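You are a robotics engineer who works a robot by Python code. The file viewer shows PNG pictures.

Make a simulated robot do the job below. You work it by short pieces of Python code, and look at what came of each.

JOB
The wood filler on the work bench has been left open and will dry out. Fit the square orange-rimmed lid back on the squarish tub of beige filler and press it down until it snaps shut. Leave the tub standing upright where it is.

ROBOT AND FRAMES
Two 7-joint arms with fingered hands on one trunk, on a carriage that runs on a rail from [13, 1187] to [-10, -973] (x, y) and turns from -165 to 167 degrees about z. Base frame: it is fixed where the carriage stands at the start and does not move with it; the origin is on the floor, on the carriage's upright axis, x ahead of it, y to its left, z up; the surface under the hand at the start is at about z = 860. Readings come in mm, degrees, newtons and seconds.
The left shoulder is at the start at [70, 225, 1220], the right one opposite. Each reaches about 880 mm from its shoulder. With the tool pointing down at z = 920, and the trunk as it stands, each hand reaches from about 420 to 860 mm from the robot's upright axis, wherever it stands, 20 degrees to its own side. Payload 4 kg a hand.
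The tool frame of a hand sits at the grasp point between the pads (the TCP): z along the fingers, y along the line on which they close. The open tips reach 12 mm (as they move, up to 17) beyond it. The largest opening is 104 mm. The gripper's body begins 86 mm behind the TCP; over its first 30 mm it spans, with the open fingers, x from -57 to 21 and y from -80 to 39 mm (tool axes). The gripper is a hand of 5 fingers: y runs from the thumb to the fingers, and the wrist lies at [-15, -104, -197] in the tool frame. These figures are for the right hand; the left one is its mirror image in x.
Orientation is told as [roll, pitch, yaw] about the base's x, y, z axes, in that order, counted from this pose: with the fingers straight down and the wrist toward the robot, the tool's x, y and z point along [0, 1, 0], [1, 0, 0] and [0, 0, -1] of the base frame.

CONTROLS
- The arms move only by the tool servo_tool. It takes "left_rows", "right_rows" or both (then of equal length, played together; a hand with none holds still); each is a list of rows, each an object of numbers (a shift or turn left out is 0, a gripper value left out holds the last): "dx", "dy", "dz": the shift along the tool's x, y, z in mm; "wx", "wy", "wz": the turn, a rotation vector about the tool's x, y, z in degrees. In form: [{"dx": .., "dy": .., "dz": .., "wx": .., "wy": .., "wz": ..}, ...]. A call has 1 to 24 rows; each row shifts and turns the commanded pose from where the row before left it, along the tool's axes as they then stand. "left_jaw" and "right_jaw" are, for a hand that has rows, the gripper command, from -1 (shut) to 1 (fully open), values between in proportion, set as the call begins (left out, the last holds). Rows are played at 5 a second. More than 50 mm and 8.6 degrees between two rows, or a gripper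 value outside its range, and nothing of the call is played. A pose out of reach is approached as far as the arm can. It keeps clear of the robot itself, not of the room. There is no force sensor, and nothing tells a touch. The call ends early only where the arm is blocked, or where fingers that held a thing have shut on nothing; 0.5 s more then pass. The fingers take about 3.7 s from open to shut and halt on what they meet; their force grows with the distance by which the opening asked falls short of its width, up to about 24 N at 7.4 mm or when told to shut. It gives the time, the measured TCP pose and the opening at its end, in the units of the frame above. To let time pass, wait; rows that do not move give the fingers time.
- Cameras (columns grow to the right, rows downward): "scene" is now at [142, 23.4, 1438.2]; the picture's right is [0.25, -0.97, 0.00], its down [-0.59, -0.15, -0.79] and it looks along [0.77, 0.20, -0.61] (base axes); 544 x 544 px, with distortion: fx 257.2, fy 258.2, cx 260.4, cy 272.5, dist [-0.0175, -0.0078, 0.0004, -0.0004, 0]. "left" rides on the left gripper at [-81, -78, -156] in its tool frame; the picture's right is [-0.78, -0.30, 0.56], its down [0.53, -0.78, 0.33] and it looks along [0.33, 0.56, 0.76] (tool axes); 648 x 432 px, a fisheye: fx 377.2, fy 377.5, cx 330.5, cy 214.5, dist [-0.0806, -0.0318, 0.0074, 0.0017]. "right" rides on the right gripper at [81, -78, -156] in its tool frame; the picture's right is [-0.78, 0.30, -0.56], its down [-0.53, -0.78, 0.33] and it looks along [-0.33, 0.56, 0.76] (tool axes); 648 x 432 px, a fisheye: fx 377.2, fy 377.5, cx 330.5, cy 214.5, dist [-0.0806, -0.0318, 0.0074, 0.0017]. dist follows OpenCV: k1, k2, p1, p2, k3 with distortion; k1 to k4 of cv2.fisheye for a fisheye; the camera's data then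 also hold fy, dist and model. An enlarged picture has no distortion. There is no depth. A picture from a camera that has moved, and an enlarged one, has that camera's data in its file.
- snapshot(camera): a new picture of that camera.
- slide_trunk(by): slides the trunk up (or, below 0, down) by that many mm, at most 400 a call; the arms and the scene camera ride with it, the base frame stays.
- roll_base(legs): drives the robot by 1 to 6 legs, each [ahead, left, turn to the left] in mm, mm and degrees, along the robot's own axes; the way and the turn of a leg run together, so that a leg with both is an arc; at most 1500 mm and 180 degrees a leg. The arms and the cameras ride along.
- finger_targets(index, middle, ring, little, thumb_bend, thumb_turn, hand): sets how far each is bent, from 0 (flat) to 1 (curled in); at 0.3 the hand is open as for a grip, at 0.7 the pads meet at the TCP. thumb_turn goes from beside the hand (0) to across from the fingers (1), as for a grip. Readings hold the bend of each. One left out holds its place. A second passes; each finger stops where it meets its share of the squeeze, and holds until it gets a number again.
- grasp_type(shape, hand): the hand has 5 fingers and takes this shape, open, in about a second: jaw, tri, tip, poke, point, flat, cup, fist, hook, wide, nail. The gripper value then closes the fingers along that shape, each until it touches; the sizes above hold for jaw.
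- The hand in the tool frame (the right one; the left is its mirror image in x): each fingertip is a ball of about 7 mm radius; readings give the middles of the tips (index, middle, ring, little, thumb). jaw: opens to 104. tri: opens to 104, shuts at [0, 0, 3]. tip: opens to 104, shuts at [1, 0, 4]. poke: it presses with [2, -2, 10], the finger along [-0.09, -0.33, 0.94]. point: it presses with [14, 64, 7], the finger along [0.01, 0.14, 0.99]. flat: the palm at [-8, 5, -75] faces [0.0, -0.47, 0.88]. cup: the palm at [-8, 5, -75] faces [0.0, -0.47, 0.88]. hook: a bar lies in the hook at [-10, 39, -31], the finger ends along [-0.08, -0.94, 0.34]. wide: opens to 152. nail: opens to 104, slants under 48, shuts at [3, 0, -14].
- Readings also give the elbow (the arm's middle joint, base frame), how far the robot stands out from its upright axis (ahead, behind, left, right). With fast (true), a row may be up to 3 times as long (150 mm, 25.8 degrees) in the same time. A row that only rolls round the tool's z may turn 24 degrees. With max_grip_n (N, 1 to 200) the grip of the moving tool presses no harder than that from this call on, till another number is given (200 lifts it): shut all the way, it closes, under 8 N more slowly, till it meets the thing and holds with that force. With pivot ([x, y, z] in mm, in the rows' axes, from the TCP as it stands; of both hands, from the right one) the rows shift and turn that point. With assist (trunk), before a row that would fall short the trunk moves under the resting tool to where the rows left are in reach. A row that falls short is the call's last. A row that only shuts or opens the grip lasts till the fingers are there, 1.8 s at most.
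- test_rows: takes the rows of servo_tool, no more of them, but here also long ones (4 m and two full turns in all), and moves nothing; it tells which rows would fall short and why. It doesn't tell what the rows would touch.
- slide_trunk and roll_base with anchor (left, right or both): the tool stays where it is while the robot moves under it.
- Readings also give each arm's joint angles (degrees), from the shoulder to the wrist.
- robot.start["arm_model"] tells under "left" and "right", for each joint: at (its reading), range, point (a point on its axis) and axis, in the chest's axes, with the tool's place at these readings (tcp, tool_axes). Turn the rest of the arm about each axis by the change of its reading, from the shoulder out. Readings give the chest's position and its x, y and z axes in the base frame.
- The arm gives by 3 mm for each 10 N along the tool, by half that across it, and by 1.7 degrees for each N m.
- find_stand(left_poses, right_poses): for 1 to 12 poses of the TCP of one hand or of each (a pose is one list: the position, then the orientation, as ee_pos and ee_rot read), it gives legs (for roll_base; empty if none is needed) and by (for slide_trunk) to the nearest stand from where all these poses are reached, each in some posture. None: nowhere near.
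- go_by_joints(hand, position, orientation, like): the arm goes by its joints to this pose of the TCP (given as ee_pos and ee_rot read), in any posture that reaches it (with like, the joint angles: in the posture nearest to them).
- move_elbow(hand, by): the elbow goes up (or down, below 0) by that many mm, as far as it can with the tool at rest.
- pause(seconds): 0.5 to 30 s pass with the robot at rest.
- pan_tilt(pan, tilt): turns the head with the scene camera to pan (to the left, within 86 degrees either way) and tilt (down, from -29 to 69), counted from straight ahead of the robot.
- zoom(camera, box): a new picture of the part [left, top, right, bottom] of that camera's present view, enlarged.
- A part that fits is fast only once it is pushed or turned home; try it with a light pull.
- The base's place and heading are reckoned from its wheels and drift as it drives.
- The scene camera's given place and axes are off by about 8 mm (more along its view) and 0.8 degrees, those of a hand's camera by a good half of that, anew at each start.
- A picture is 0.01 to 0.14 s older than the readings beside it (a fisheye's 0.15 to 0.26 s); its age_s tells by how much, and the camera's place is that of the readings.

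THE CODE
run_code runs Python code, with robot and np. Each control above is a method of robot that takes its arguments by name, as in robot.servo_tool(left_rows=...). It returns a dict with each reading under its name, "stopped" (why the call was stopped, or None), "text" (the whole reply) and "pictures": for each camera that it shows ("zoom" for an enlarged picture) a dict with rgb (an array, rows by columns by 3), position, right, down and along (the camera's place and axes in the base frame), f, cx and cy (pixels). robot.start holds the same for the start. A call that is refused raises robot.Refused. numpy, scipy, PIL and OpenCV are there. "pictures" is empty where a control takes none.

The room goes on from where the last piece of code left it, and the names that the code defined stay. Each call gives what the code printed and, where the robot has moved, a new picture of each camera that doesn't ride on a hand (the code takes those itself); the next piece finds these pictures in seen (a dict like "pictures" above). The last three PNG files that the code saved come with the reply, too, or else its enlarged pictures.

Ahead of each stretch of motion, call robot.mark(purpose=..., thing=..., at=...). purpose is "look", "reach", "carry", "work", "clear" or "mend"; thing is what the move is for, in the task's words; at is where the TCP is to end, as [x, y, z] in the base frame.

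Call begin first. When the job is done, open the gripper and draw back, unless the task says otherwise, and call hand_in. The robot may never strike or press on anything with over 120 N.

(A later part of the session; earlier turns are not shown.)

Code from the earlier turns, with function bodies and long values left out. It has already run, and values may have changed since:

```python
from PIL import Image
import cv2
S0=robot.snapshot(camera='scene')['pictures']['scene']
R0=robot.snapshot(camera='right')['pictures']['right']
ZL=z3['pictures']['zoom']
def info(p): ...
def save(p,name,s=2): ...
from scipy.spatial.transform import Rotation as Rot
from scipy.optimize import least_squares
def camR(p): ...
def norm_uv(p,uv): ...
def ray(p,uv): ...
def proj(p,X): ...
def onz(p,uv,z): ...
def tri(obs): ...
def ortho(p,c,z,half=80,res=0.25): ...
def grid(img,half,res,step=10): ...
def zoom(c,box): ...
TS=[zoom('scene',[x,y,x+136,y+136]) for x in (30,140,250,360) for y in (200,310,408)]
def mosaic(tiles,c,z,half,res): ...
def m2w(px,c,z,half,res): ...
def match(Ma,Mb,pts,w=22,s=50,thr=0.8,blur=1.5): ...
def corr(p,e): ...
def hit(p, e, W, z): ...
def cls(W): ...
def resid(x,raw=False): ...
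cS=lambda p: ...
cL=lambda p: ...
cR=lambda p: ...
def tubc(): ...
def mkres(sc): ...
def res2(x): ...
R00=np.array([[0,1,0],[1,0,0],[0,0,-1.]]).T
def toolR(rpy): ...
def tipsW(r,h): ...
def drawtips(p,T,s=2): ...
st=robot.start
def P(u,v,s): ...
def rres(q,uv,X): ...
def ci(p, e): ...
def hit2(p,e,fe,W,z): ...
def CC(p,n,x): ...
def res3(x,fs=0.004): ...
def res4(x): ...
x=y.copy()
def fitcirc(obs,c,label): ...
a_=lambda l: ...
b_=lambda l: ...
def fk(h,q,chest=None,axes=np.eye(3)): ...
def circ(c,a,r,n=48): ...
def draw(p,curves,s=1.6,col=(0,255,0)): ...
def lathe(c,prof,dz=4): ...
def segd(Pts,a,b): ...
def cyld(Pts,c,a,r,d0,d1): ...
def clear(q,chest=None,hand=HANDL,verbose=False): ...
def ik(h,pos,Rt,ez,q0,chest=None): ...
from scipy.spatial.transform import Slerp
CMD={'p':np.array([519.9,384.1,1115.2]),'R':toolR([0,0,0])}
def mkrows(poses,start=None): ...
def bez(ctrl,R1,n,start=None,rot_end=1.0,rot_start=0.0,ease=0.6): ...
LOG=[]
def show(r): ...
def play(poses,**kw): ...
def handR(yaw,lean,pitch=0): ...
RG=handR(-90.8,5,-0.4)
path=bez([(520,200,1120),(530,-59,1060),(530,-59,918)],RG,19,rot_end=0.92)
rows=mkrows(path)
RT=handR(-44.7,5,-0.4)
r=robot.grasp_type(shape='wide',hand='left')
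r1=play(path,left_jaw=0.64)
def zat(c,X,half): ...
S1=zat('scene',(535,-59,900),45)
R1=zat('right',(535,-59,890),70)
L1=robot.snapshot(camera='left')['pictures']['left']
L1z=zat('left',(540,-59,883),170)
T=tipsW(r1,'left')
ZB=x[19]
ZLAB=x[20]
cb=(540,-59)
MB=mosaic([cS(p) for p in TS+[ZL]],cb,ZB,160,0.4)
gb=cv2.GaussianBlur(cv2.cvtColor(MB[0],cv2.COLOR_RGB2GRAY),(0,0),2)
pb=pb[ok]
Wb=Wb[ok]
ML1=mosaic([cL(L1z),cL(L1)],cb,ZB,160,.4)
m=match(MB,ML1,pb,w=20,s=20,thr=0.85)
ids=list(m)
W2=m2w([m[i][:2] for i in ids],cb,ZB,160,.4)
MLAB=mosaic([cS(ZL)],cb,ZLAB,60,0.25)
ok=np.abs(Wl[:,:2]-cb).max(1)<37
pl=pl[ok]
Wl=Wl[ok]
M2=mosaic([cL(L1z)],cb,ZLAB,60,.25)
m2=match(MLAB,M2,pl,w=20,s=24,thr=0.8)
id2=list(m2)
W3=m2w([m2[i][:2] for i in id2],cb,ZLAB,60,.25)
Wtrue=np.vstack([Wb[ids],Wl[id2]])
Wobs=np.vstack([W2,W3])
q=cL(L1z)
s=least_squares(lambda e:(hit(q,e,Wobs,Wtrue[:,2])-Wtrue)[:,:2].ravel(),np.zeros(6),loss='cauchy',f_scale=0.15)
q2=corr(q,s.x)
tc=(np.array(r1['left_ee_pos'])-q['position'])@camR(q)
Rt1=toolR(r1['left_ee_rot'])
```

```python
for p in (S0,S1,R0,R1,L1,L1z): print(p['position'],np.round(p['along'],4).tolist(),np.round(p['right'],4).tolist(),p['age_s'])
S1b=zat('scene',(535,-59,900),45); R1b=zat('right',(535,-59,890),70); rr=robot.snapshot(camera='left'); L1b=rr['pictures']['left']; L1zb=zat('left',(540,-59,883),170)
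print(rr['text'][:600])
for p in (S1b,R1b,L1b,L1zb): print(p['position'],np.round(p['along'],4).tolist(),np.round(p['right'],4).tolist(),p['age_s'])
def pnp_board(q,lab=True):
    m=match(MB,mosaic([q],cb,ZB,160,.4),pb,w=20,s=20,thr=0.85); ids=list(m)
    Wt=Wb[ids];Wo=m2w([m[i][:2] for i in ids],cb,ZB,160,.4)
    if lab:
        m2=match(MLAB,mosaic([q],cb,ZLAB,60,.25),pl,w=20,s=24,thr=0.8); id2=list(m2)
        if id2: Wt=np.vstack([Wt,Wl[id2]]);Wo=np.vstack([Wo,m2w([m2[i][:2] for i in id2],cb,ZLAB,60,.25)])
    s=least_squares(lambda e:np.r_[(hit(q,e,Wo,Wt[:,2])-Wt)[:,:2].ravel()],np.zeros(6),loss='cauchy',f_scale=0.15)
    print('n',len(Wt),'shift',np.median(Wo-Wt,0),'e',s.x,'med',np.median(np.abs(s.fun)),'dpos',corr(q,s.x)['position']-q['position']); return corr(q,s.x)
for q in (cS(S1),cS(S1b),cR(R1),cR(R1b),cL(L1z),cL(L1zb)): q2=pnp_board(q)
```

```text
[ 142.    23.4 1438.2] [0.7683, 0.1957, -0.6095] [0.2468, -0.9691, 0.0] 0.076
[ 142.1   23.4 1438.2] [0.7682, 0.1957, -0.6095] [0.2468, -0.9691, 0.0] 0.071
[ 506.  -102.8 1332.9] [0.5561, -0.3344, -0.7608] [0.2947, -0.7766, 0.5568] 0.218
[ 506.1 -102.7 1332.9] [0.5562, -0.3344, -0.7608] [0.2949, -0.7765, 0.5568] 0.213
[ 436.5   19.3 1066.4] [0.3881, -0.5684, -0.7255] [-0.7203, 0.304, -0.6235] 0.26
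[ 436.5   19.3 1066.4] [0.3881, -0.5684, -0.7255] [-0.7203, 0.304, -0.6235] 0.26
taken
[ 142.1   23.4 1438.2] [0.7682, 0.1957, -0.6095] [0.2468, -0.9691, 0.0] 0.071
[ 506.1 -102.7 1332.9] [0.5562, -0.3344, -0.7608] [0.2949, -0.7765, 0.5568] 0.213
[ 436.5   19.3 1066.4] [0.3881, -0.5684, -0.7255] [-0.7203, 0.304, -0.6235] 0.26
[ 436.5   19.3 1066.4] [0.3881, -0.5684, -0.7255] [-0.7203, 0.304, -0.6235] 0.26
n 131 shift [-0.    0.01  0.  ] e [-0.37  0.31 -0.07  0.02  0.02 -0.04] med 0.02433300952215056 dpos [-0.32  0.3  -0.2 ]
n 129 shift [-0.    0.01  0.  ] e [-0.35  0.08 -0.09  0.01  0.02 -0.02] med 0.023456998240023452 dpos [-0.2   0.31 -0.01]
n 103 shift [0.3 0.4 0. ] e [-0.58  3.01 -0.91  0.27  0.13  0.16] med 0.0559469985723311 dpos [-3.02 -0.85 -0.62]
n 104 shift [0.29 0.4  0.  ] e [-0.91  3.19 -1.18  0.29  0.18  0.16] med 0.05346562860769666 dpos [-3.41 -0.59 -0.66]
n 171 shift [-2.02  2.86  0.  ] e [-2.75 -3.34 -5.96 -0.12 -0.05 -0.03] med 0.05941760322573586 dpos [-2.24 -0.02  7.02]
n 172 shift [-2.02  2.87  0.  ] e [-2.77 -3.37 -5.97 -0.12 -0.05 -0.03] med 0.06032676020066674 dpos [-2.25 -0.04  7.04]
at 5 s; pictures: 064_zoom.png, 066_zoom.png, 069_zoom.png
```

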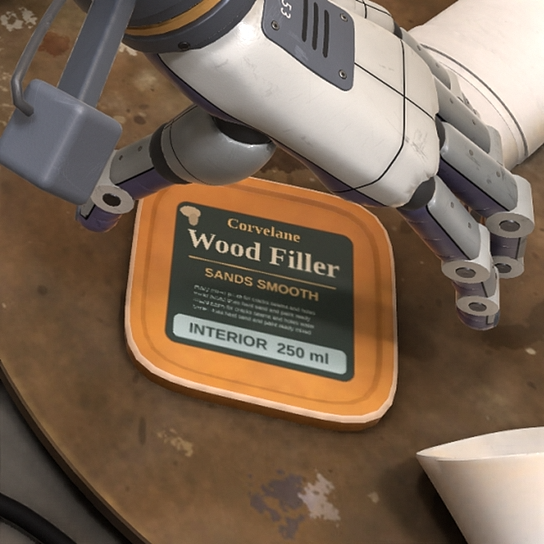

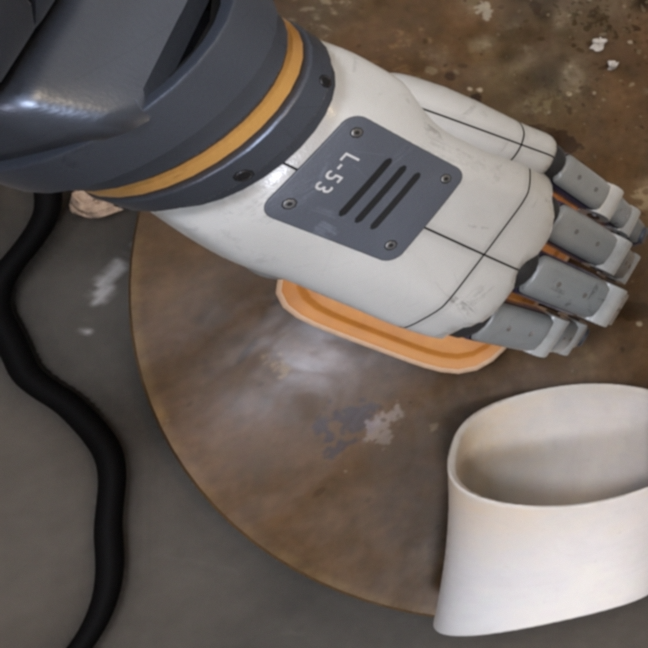

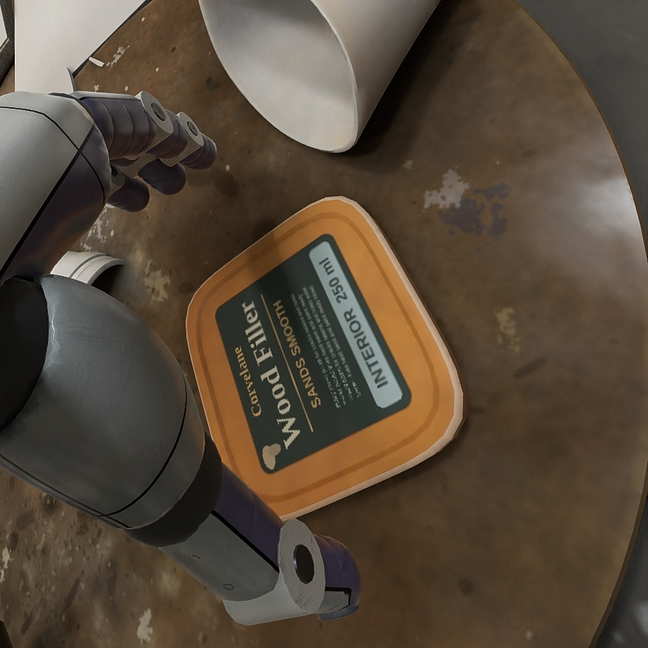

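```python
q=cL(L1z)
uv1=proj(q,Wobs)
for fe in (-0.04,-0.02,0,0.02,0.04):
    f=lambda e:(onz(ci(corr(q,e),fe),uv1,Wtrue[:,2])-Wtrue)[:,:2].ravel()
    s=least_squares(f,np.zeros(6),loss='cauchy',f_scale=0.15); q3=ci(corr(q,s.x),fe)
    print(fe,round(s.cost,3),s.x,q3['position'],[tri([(cS(S1),P(*a,1.6)),(q3,P(*b,1.5))]) for a,b in (((745,435),(237,166)),((763,490),(288,191)))])
im=draw(cS(S1),[circ(q['position'],q['along'],3),circ(q2['position'],q['along'],5),circ(L1['position'],q['along'],1)],1.6)
im2=cv2.resize(L1z['rgb'],None,fx=1.5,fy=1.5)
for uv in ((745,435),(763,490),(815,360),(808,430),(178,319),(222,238),(193,253)):
    d=ray(cS(S1),P(*uv,1.6))[0]; X=cS(S1)['position']+np.outer(np.linspace(560,700,20),d)
    cv2.polylines(im2,[((proj(q2,X)+.5)*1.5).astype(np.int32)],False,(0,255,0),1)
save(im,'a.png',1);save(im2,'b.png',1); info(L1z); save(drawtips(cL(L1),T,2),'c.png',1)
```

```text
-0.04 4.046 [-4.27 -2.82  1.94  0.04  0.38 -0.03] [ 449.55    3.37 1055.76] [(array([ 506.47, -114.9 ,  965.63]), [2.7, 2.7]), (array([ 510.33, -124.85,  942.63]), [2.7, 2.7])]
-0.02 2.654 [-3.61 -3.06 -2.08 -0.03  0.18 -0.04] [ 447.38    5.67 1058.34] [(array([ 506.24, -114.81,  965.89]), [2.7, 2.7]), (array([ 510.24, -124.8 ,  942.73]), [2.7, 2.7])]
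0 1.744 [-2.78 -3.34 -5.98 -0.12 -0.05 -0.04] [ 445.13    7.92 1060.74] [(array([ 506.02, -114.72,  966.09]), [2.6, 2.6]), (array([ 510.16, -124.76,  942.77]), [2.7, 2.7])]
0.02 2.47 [-2.1  -3.52 -9.88 -0.17 -0.23 -0.03] [ 443.02   10.21 1063.21] [(array([ 505.84, -114.65,  966.27]), [2.6, 2.6]), (array([ 510.1 , -124.73,  942.81]), [2.6, 2.6])]
0.04 3.806 [ -1.4   -3.65 -13.86  -0.21  -0.42  -0.04] [ 440.92   12.59 1065.7 ] [(array([ 505.67, -114.59,  966.46]), [2.5, 2.5]), (array([ 510.05, -124.7 ,  942.86]), [2.6, 2.6])]
{'position': array([ 436.5,   19.3, 1066.4]), 'right': array([-0.72,  0.3 , -0.62]), 'down': array([ 0.57,  0.76, -0.29]), 'along': array([ 0.39, -0.57, -0.73]), 'f': 521.7, 'cx': 238.8, 'cy': 210.1, 'age_s': 0.26, 'rgb': (648, 648, 3)}
at 5 s; pictures: a.png, b.png, c.png
```

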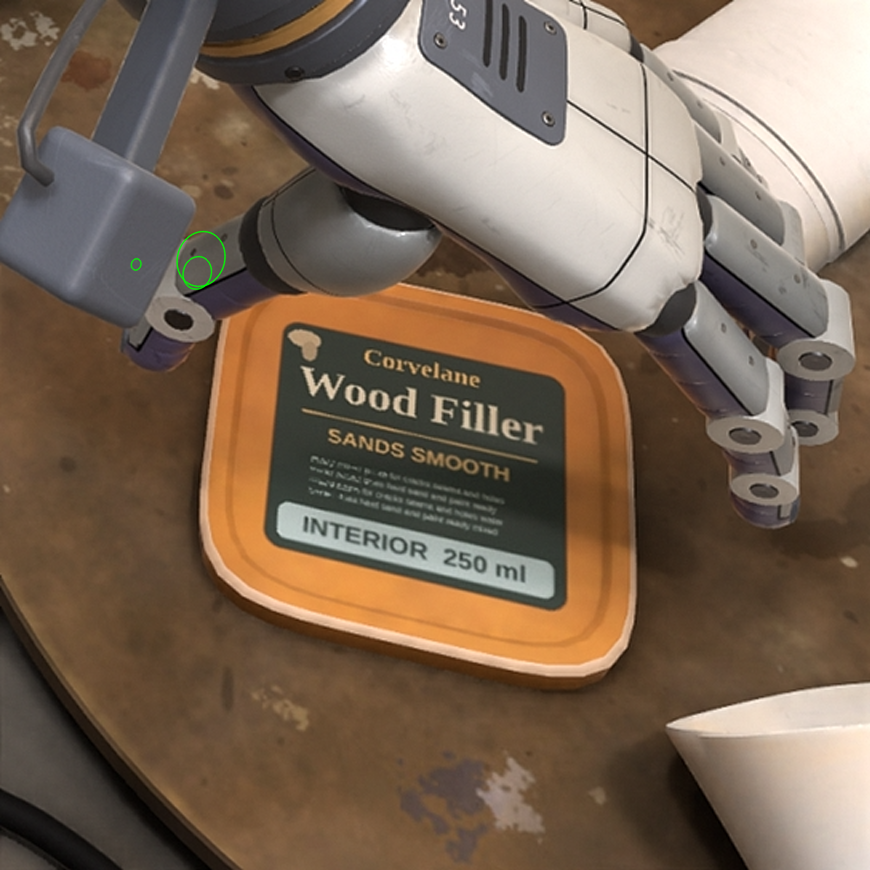

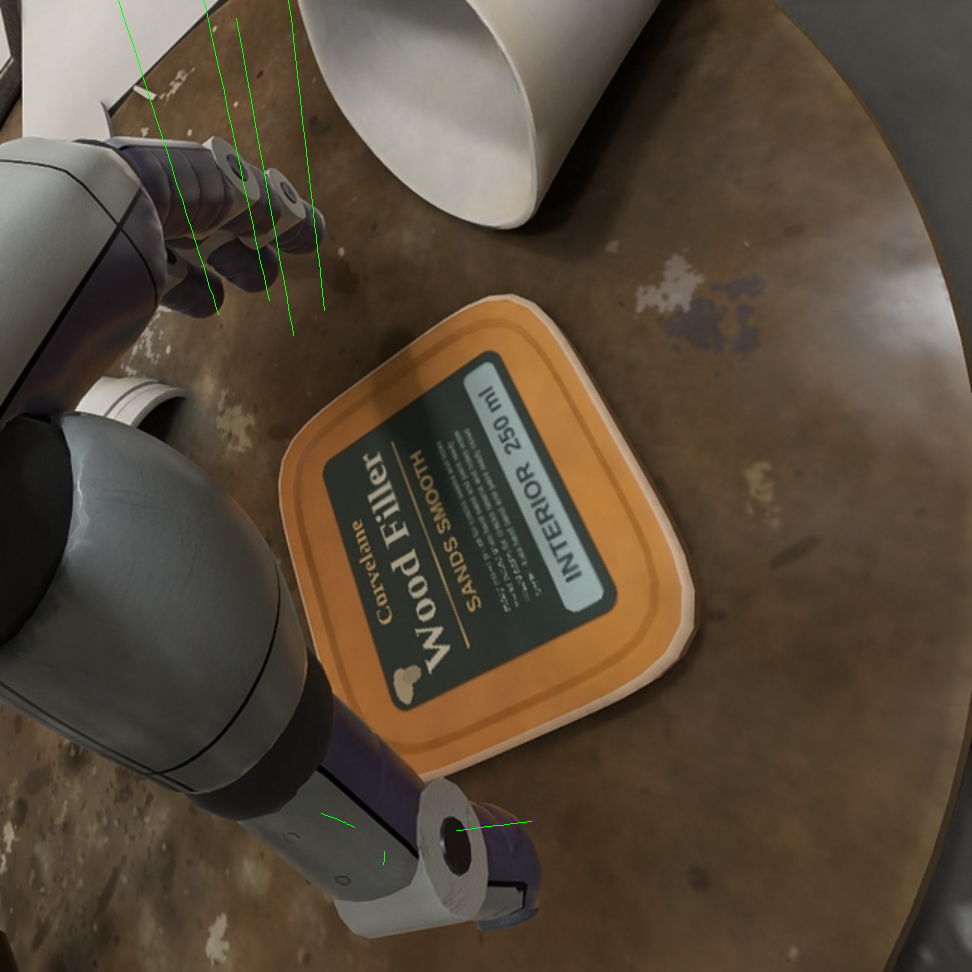

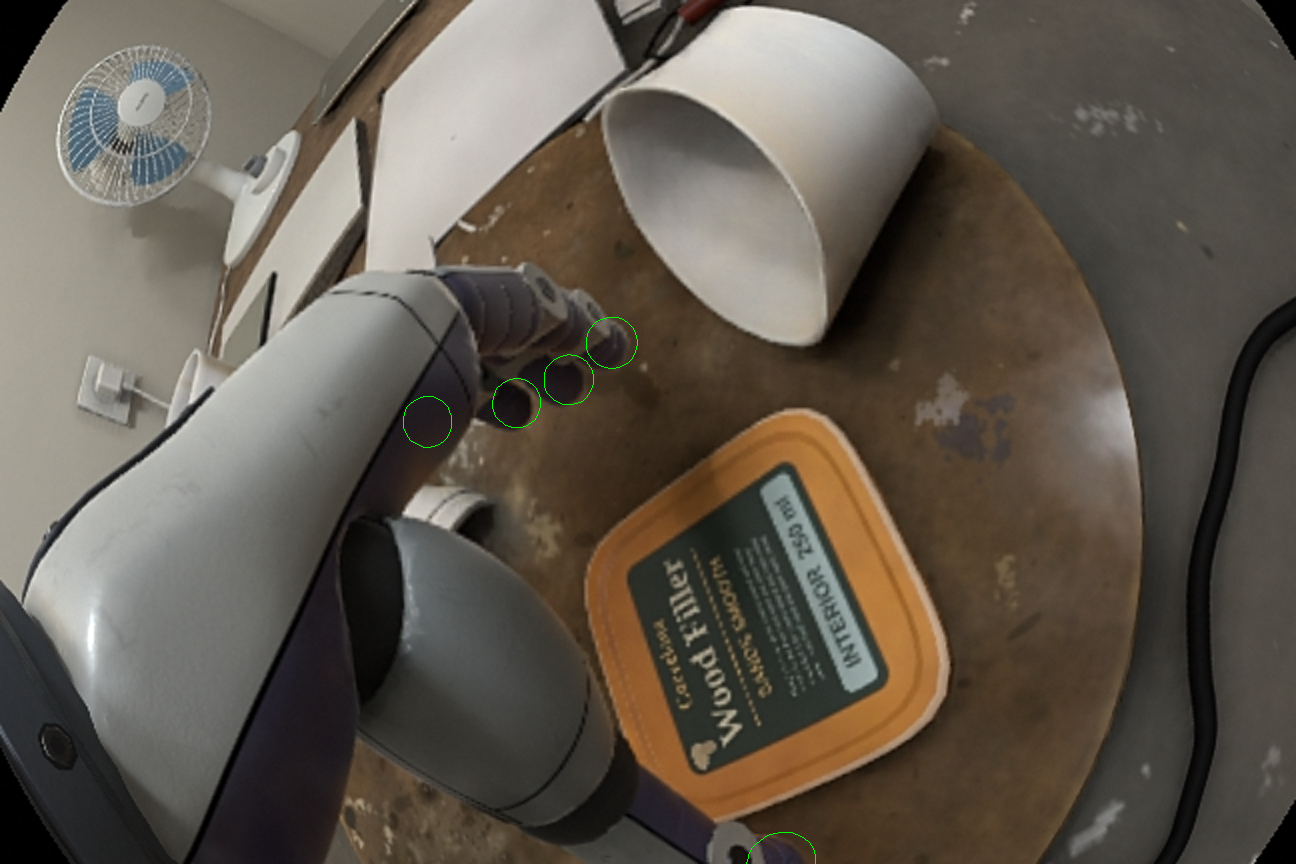

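```python
r1=robot.pause(seconds=0.5); show(r1)
S1=zat('scene',(535,-59,900),45); L1z=zat('left',(540,-59,883),170)
q=cL(L1z); q2=pnp_board(q)
tc=(np.array(r1['left_ee_pos'])-q['position'])@camR(q); print('tcp in map',q2['position']+camR(q2)@tc,r1['left_ee_pos'])
T=tipsW(r1,'left')
save(drawtips(cS(S1),T,1.6),'a.png',1);save(drawtips(cL(L1z),T,1.5),'c.png',1)
```

```text
t 5.7 stopped None
pos [529.0, -60.3, 918.4] cmd [530. -59. 918.] rot [4.9, -0.4, -90.9] cmd [  5.   -0.4 -90.8]
grip 125.4 [0.25, 0.25, 0.23, 0.19, 0.0, 1.0] [[-5.5, 69.5, -3.0], [11.0, 68.5, -2.7], [27.7, 70.3, -6.5], [44.5, 66.2, -27.1], [-0.3, -70.0, -3.3]]
q [55.7, 15.8, -59.3, 87.9, 71.6, -71.7, -34.8] elbow [351.3, 300.7, 1043.5] chest [1.0, 0.7, 1218.2]
n 169 shift [3.55 0.02 0.  ] e [ 2.83 -1.71  0.08 -0.03 -0.07 -0.09] med 0.031196656268363654 dpos [-2.99 -0.49 -1.32]
tcp in map [526.18 -60.78 917.14] [529.0, -60.3, 918.4]
at 6 s; pictures: scene, a.png, c.png
```

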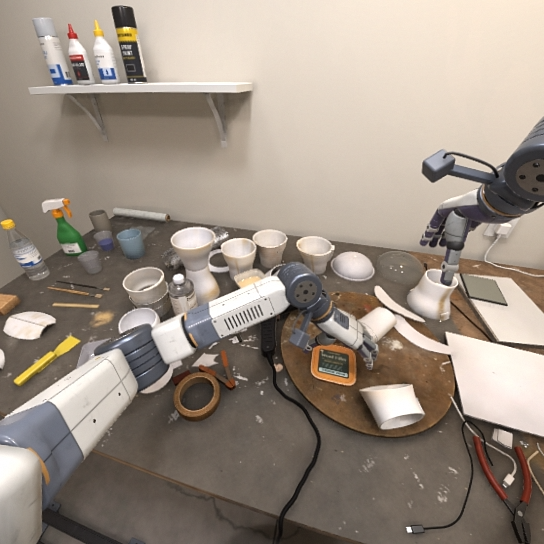

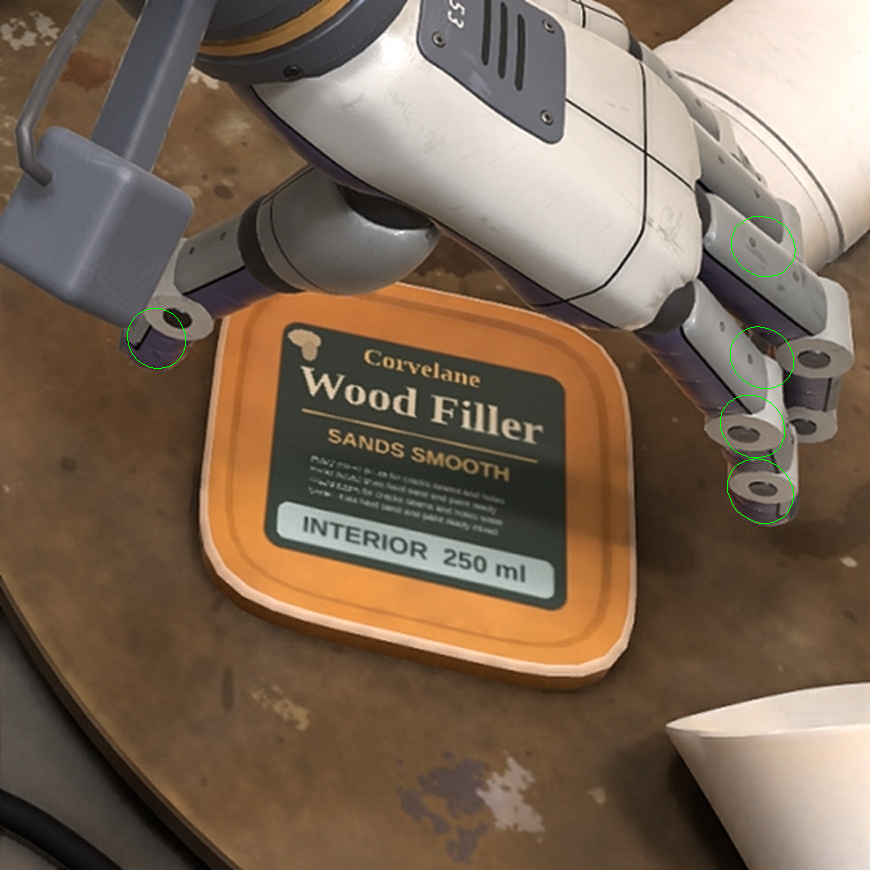

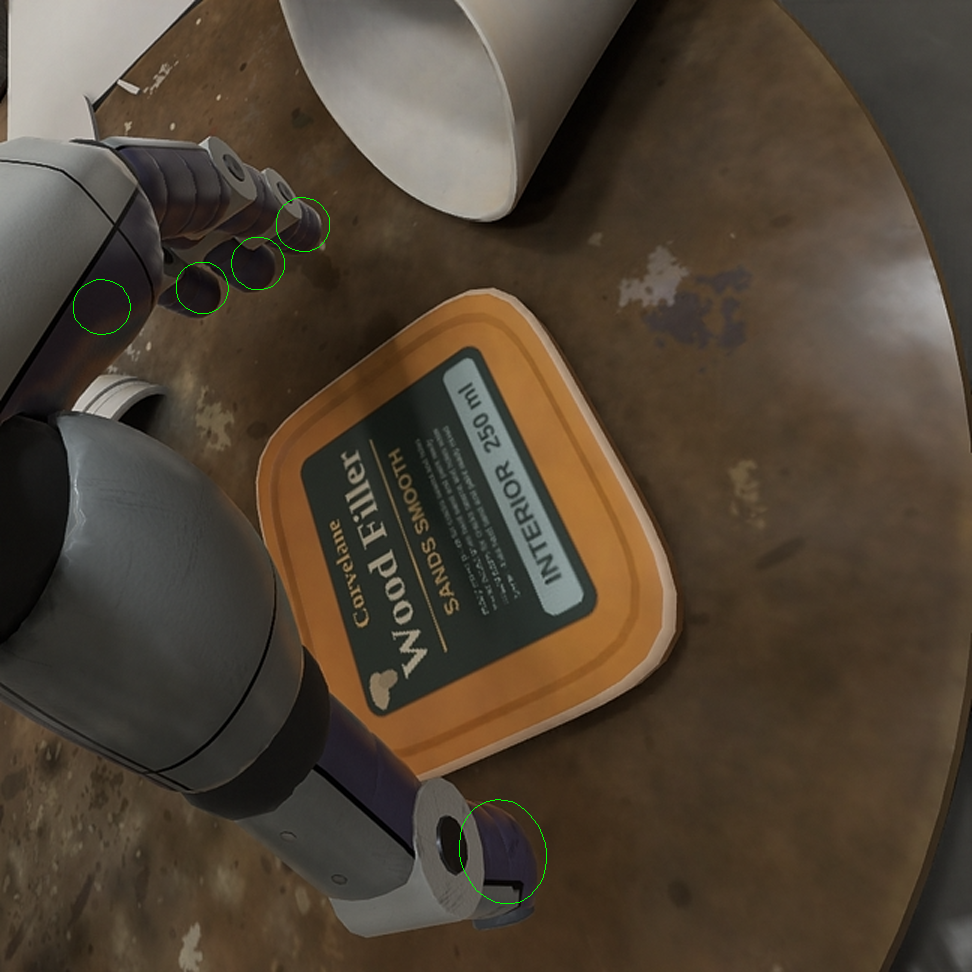

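```python
XA=x.copy()
m=match(MB,mosaic([q2],cb,ZB,160,.4),pb,w=20,s=10,thr=0.85); ids=list(m); Wo=m2w([m[i][:2] for i in ids],cb,ZB,160,.4)
m2=match(MLAB,mosaic([q2],cb,ZLAB,60,.25),pl,w=20,s=12,thr=0.8); id2=list(m2); Wo2=m2w([m2[i][:2] for i in id2],cb,ZLAB,60,.25)
Wt=np.vstack([Wb[ids],Wl[id2]]);Wo=np.vstack([Wo,Wo2]);kk=np.r_[np.ones(len(ids),int),2*np.ones(len(id2),int)]
ok=np.linalg.norm(Wt-Wo,axis=1)<0.3; print(ok.sum(),len(ok))
Wa1=onz(ZL,proj(cS(ZL),Wt[ok]),870); Wb1=onz(L1z,proj(q2,Wo[ok]),870); k1=kk[ok]
T1=tipsW(r1,'left')
def res5(x):
    z=x[18:21][k1]; e=x[6:12]+x[44:50]
    d=(hit(S0,x[0:6],Wa1,z)-hit(L1z,e,Wb1,z))[:,:2].ravel()/0.2
    ex=[rres(CC(S1,'S',x),P(764,497,1.6),T1[0])*640/1.2,rres(CC(S1,'S',x),P(158,336,1.6),T1[4])*640/1.2]
    return np.concatenate([res4(x[:44]),d,x[44:47]/0.8,x[47:50]/0.12]+ex)
sol=least_squares(res5,np.r_[XA,np.zeros(6)],x_scale='jac'); y=sol.x; sd=np.sqrt(np.diag(np.linalg.inv(sol.jac.T@sol.jac)))
print('cost',sol.cost); print(y[:18].reshape(3,6),y[18:21],sd[18:21],'tub',y[36:41],sd[36:41],y[44:])
print('lid centre',onz(corr(ZL,y[:6]),proj(cS(ZL),[540,-59,ZLAB]),y[20]))
XB=y.copy()
qb=corr(L1z,y[6:12]+y[44:50]); sb=corr(S1,y[:6]); Rt1=toolR(r1['left_ee_rot'])
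for nm,a,b in (('pip',(744,433),(233,166)),('dip',(762,488),(284,191)),('idx',(764,497),(299,222))):
    X,e=tri([(sb,P(*a,1.6)),(qb,P(*b,1.5))]); print(nm,X,e,(X-r1['left_ee_pos'])@Rt1)
print(T1)
```

```text
160 181
cost 68.94478349735158
[[ 1.5   0.31 13.58 -0.19  0.04 -0.04]
 [-2.85  0.79 19.6  -0.01  0.14  0.09]
 [-4.23  1.89  1.91 -0.2  -0.49  0.12]] [859.78 875.79 883.3 ] [1.08 1.04 1.03] tub [754.49 203.85 914.56  58.48   0.31] [0.97 0.3  1.02 0.18 0.15] [ 1.7  -1.03  0.04 -0.03 -0.02 -0.09]
lid centre [[540.24 -58.68 883.3 ]]
pip [ 508.05 -115.35  960.54] [0.2, 0.2] [-16.44  55.67 -43.31]
dip [ 511.87 -125.05  937.68] [0.0, 0.0] [-14.45  65.15 -20.13]
idx [ 519.99 -129.72  922.78] [0.4, 0.4] [-7.56 69.58 -4.56]
[[ 522.17 -129.68  921.4 ]
 [ 538.65 -128.93  922.51]
 [ 554.94 -130.95  927.73]
 [ 569.98 -126.94  949.66]
 [ 529.52    9.72  921.17]]
at 6 s; pictures: none, as the robot has not moved
```

```python
robot.mark(purpose='reach',thing='square orange-rimmed lid',at=[531,-58,885])
r=play(bez([(531.5,-57.4,885.0)],RG,5),left_jaw=0.52)
r2=play([(CMD['p'],CMD['R'])]*2,left_jaw=0.22,max_grip_n=12)
def look3(X,hs=45,hl=170,hr=70,tips=None):
    S=zat('scene',X,hs);L=zat('left',X,hl);R=zat('right',X,hr)
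    save(S,'a.png',1.6);save(L,'b.png',1.5);save(R,'c.png',1.3); return S,L,R
S2,L2,R2=look3((540,-59,885))
```

```text
t 7.1 stopped None
pos [531.8, -58.4, 886.1] cmd [531.5 -57.4 885. ] rot [4.9, -0.4, -90.9] cmd [  5.   -0.4 -90.8]
grip 115.9 [0.28, 0.27, 0.26, 0.23, 0.16, 0.97] [[-6.0, 63.5, -1.1], [10.7, 64.0, -0.4], [27.5, 65.1, -3.6], [43.3, 61.6, -22.6], [0.1, -65.3, -1.1]]
q [53.1, 15.6, -60.2, 85.2, 70.6, -68.8, -38.1] elbow [342.4, 300.7, 1027.9] chest [0.9, 0.7, 1218.2]
t 8.7 stopped None
pos [530.5, -59.0, 886.7] cmd [531.5 -57.4 885. ] rot [5.0, -0.4, -90.8] cmd [  5.   -0.4 -90.8]
grip 100.3 [0.34, 0.32, 0.34, 0.37, 0.35, 0.97] [[-5.7, 54.8, 3.4], [10.2, 56.0, 3.9], [27.0, 54.0, -0.1], [42.8, 52.1, -15.7], [0.1, -59.9, 0.9]]
q [53.1, 15.7, -60.1, 85.3, 70.6, -68.8, -38.1] elbow [343.6, 298.7, 1027.1] chest [0.7, 0.6, 1218.2]
at 9 s; pictures: scene, a.png, b.png, c.png
```

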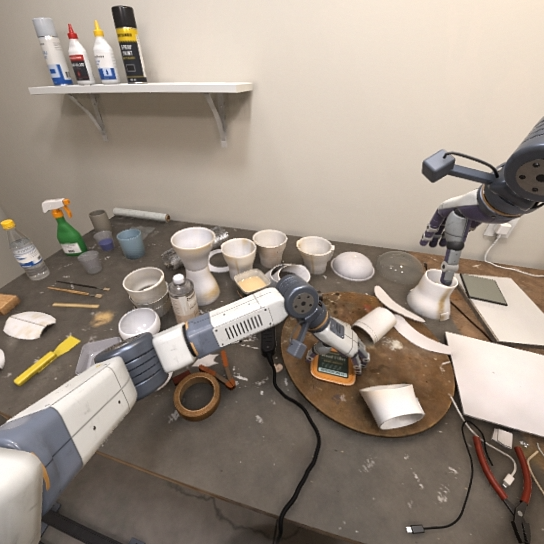

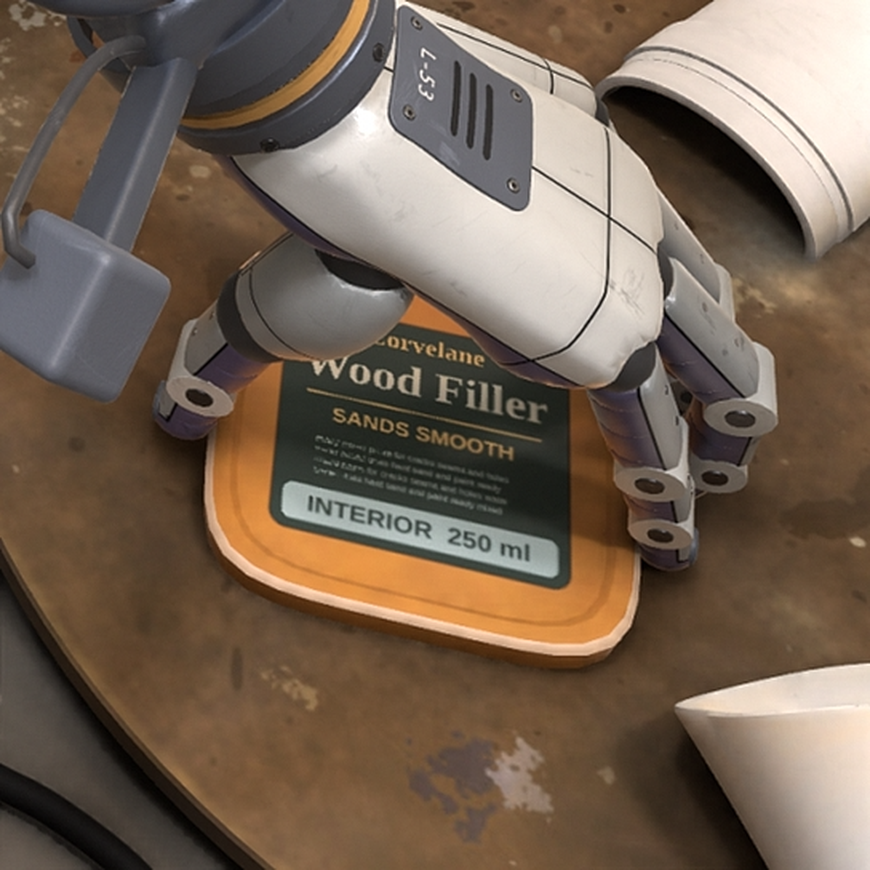

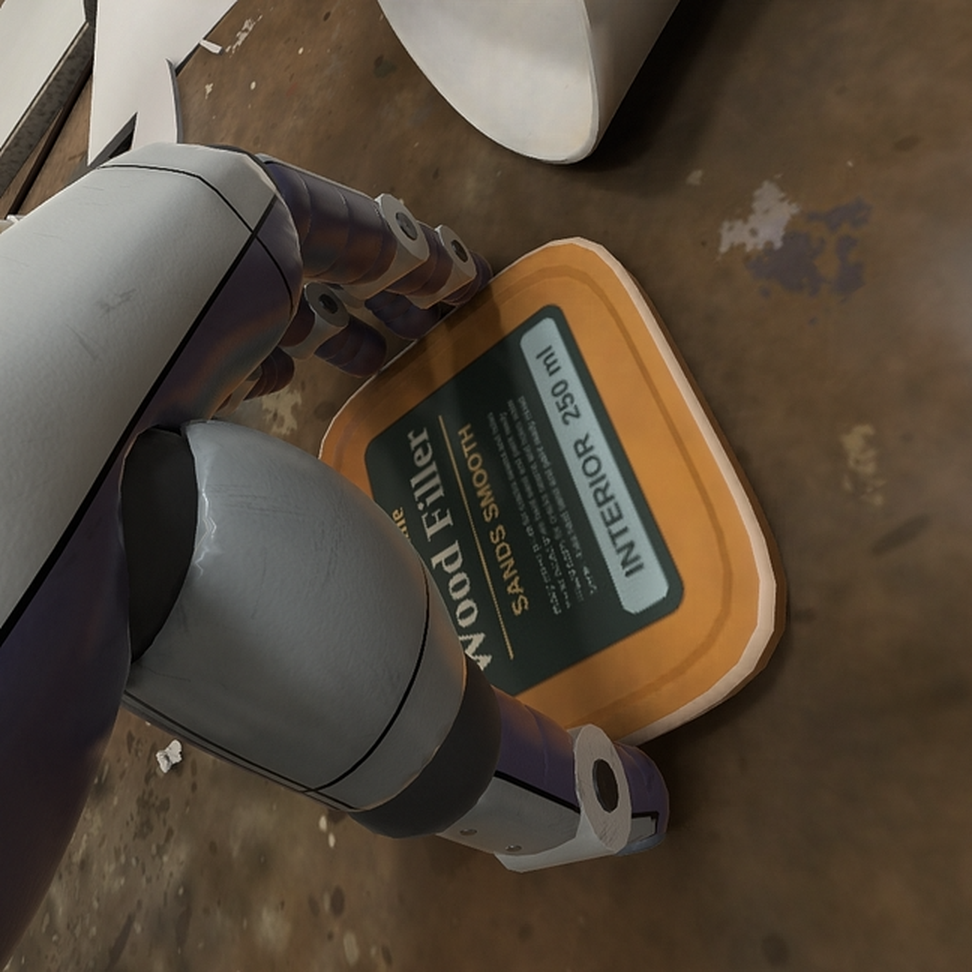

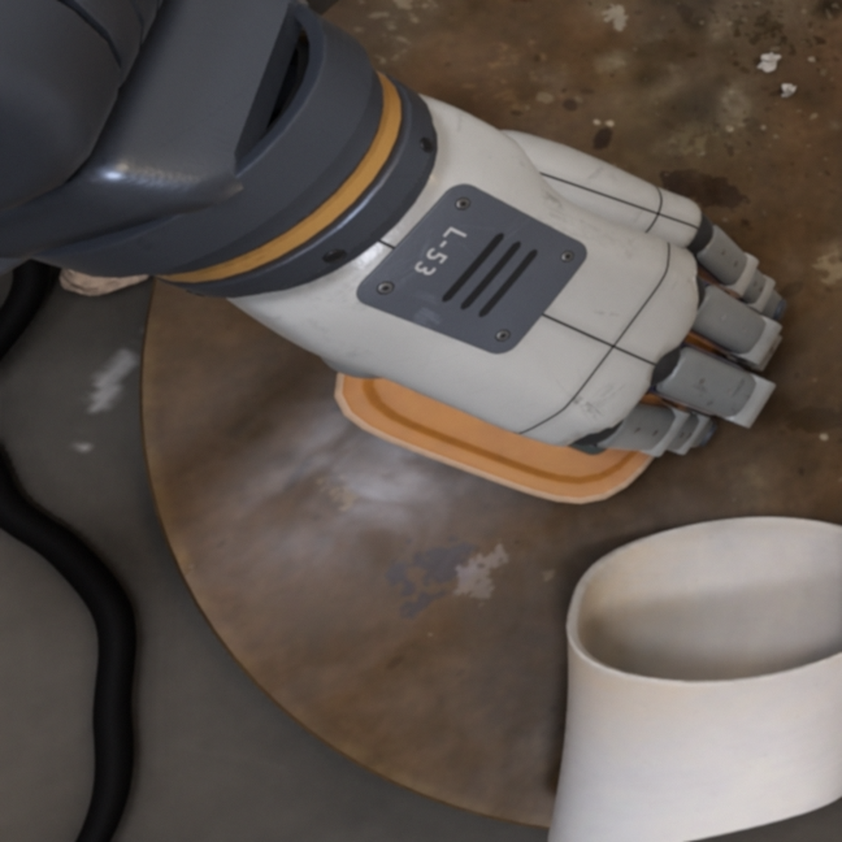

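```python
robot.mark(purpose='carry',thing='square orange-rimmed lid',at=[748,197,918])
p0=CMD['p'].copy()
r=play([(p0+d,RG) for d in ([0,0,5],[0,0,13],[0,0,22],[2,2,33],[5,5,42],[7,7,46],[7,7,46])])
r3=r
S3,L3,R3=look3((547,-52,928))
```

```text
t 10.3 stopped None
pos [538.8, -49.7, 930.2] cmd [538.5 -50.4 931. ] rot [4.9, -0.3, -90.8] cmd [  5.   -0.4 -90.8]
grip 92.1 [0.34, 0.34, 0.34, 0.37, 0.35, 0.98] [[-5.4, 52.9, 3.6], [11.0, 53.2, 4.4], [28.3, 54.2, 0.3], [43.4, 49.8, -15.4], [-0.6, -53.4, 3.3]]
q [57.4, 16.7, -58.9, 87.0, 73.8, -72.4, -36.0] elbow [355.6, 304.8, 1048.0] chest [1.0, 0.8, 1217.9]
at 10 s; pictures: scene, a.png, b.png, c.png
```

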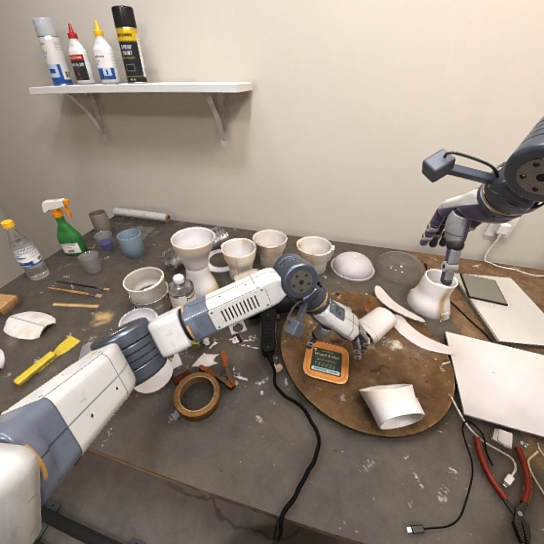

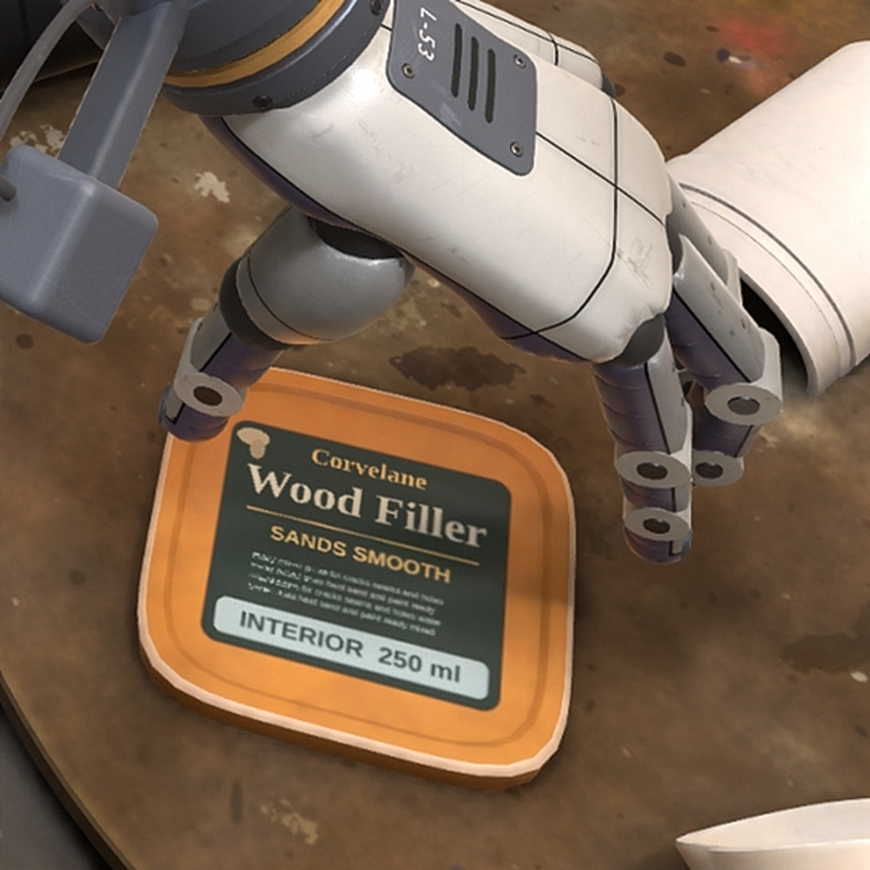

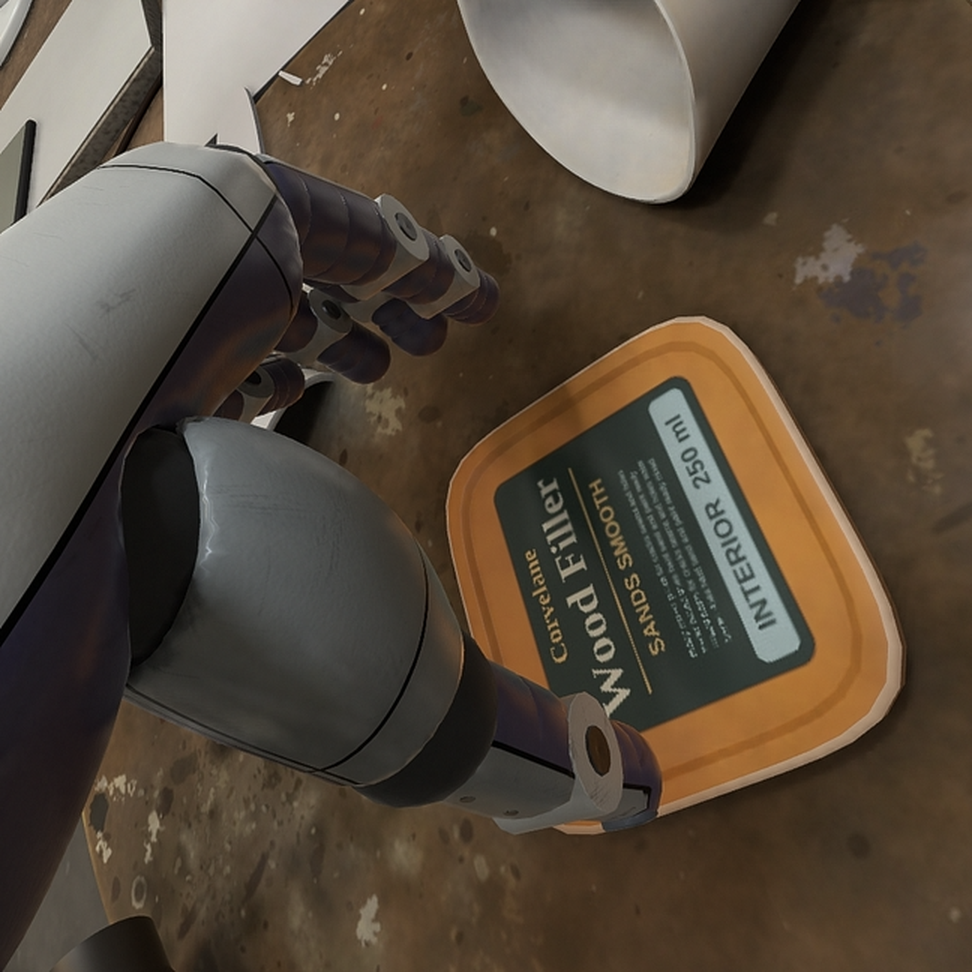

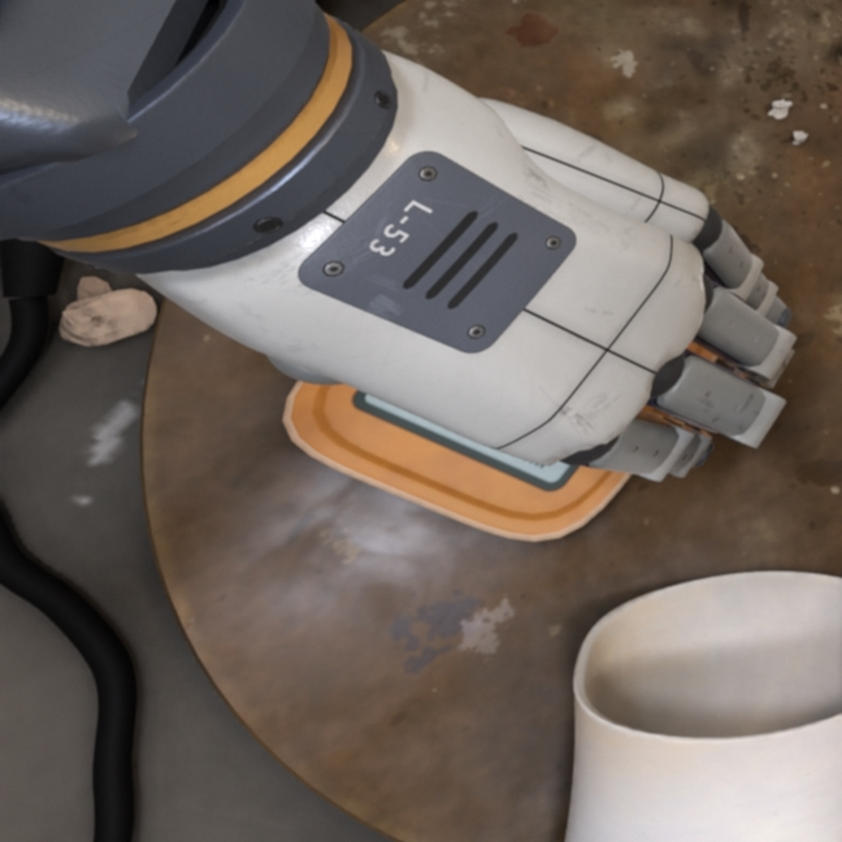

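```python
def tcpmap(q,r):
    q2=pnp_board(q,False); tc=(np.array(r['left_ee_pos'])-q['position'])@camR(q); return q2,q2['position']+camR(q2)@tc
qq={}
for nm,L,r,c in (('1',L1z,r1,(530,-59,918)),('2',L2,r2,(531.5,-57.4,885)),('3',L3,r3,(538.5,-50.4,931))):
    q2,t=tcpmap(cL(L),r); qq[nm]=q2; print(nm,'tcp map',t,'-cmd',t-c,'-reading',t-r['left_ee_pos'], 'axes',np.degrees(Rot.from_matrix(camR(q2)@camR(qq['1']).T).as_rotvec()))
# lid frame: origin at label centre on label plane, axes along sides
LR0=Rot.from_euler('z',-0.8,degrees=True).as_matrix(); LO0=np.array([540,-59,ZLAB])
def lidview(p,o,R,half=60,res=.25):
    q=dict(p); q['position']=R.T@(p['position']-o)
    for k in ('right','down','along'): q[k]=R.T@p[k]
    return mosaic([q],(0,0),0,half,res)
REF=lidview(cS(ZL),LO0,LR0)
pr=cv2.goodFeaturesToTrack(cv2.cvtColor(REF[0],cv2.COLOR_RGB2GRAY),200,0.01,16,blockSize=9).reshape(-1,2).round(); Wr=m2w(pr,(0,0),0,60,.25)
ok=np.abs(Wr[:,:2]).max(1)<37; pr=pr[ok];Wr=Wr[ok]
def lidpose(cams,o,R,its=(44,14,8),flat=False):
    o=np.array(o,float)
    for s_ in its:
        obs=[]
        for p in cams:
            m=match(REF,lidview(p,o,R),pr,w=20,s=s_,thr=0.75) if s_>10 else match(REF,lidview(p,o,R),pr,w=20,s=12,thr=0.8); ids=list(m)
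            if ids: obs.append((p,Wr[ids],proj(p,o+m2w([m[i][:2] for i in ids],(0,0),0,60,.25)@R.T)))
        def f(e):
            R2=Rot.from_rotvec(np.radians(e[3:])).as_matrix()@R
            out=[((proj(p,o+e[:3]+W@R2.T)-uv)*((o-p['position'])@p['along'])/p['f']).ravel() for p,W,uv in obs]
            return np.concatenate(out+[e[2:5]*(100 if flat else 1e-3)])
        s=least_squares(f,np.zeros(6),loss='soft_l1',f_scale=0.15); s=least_squares(f,s.x,loss='cauchy' if not flat else 'soft_l1',f_scale=0.15)
        o=o+s.x[:3]; R=Rot.from_rotvec(np.radians(s.x[3:])).as_matrix()@R
    print('lid',o,Rot.from_matrix(R).as_euler('xyz',degrees=True),'n',[len(w) for _,w,_ in obs],'med',round(np.median(np.abs(s.fun)),3)); return o,R
o2,Rl2=lidpose([cS(S2),qq['2']],LO0,LR0); o3,Rl3=lidpose([cS(S3),qq['3']],LO0,LR0); _=lidpose([qq['3']],o3,Rl3)
for nm,a,b in (('pip',(649,485),(406,226)),('dip',(660,534),(459,249)),('mid pip',(738,417),(329,302))):
    X,e=tri([(cS(S2),P(*a,1.6)),(qq['2'],P(*b,1.5))]); print(nm,X,e)
a=zoom('left',[230,60,350,180]); b=zoom('left',[270,240,400,370]); c=zat('left',(500,-15,880),45)
```

```text
n 103 shift [ 3.39 -0.01  0.  ] e [ 3.   -1.78  0.13 -0.04 -0.11 -0.08] med 0.06304881536406981 dpos [-3.14 -0.51 -1.45]
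1 tcp map [526.13 -60.8  917.08] -cmd [-3.87 -1.8  -0.92] -reading [-2.87 -0.5  -1.32] axes [-0. -0.  0.]
n 73 shift [3.35 1.56 0.  ] e [ 1.74 -2.93 -0.22  0.04  0.06 -0.02] med 0.05907572382552928 dpos [-3.02 -1.59 -0.07]
2 tcp map [527.27 -60.64 886.53] -cmd [-4.23 -3.24  1.53] -reading [-3.23 -1.64 -0.17] axes [-0.06  0.01  0.04]
n 78 shift [5.68 1.68 0.  ] e [ 4.27 -5.01  1.21 -0.07 -0.1  -0.09] med 0.07022585510449719 dpos [-5.48 -3.21 -2.08]
3 tcp map [533.61 -52.8  928.25] -cmd [-4.89 -2.4  -2.75] -reading [-5.19 -3.1  -1.95] axes [0.05 0.01 0.15]
lid [538.4  -57.63 884.67] [ 0.4   0.3  -0.58] n [65, 58] med 0.086
lid [549.02 -54.7  895.05] [-30.05 -17.95  50.4 ] n [] med 0.0
lid [549.02 -54.7  895.05] [-30.05 -17.95  50.4 ] n [] med 0.0
pip [ 512.34 -103.05  920.14] [0.1, 0.1]
dip [ 515.5  -110.64  897.59] [0.2, 0.2]
mid pip [ 559.73 -132.46  891.9 ] [1.9, 1.9]
at 10 s; pictures: 093_zoom.png, 094_zoom.png, 096_zoom.png
```

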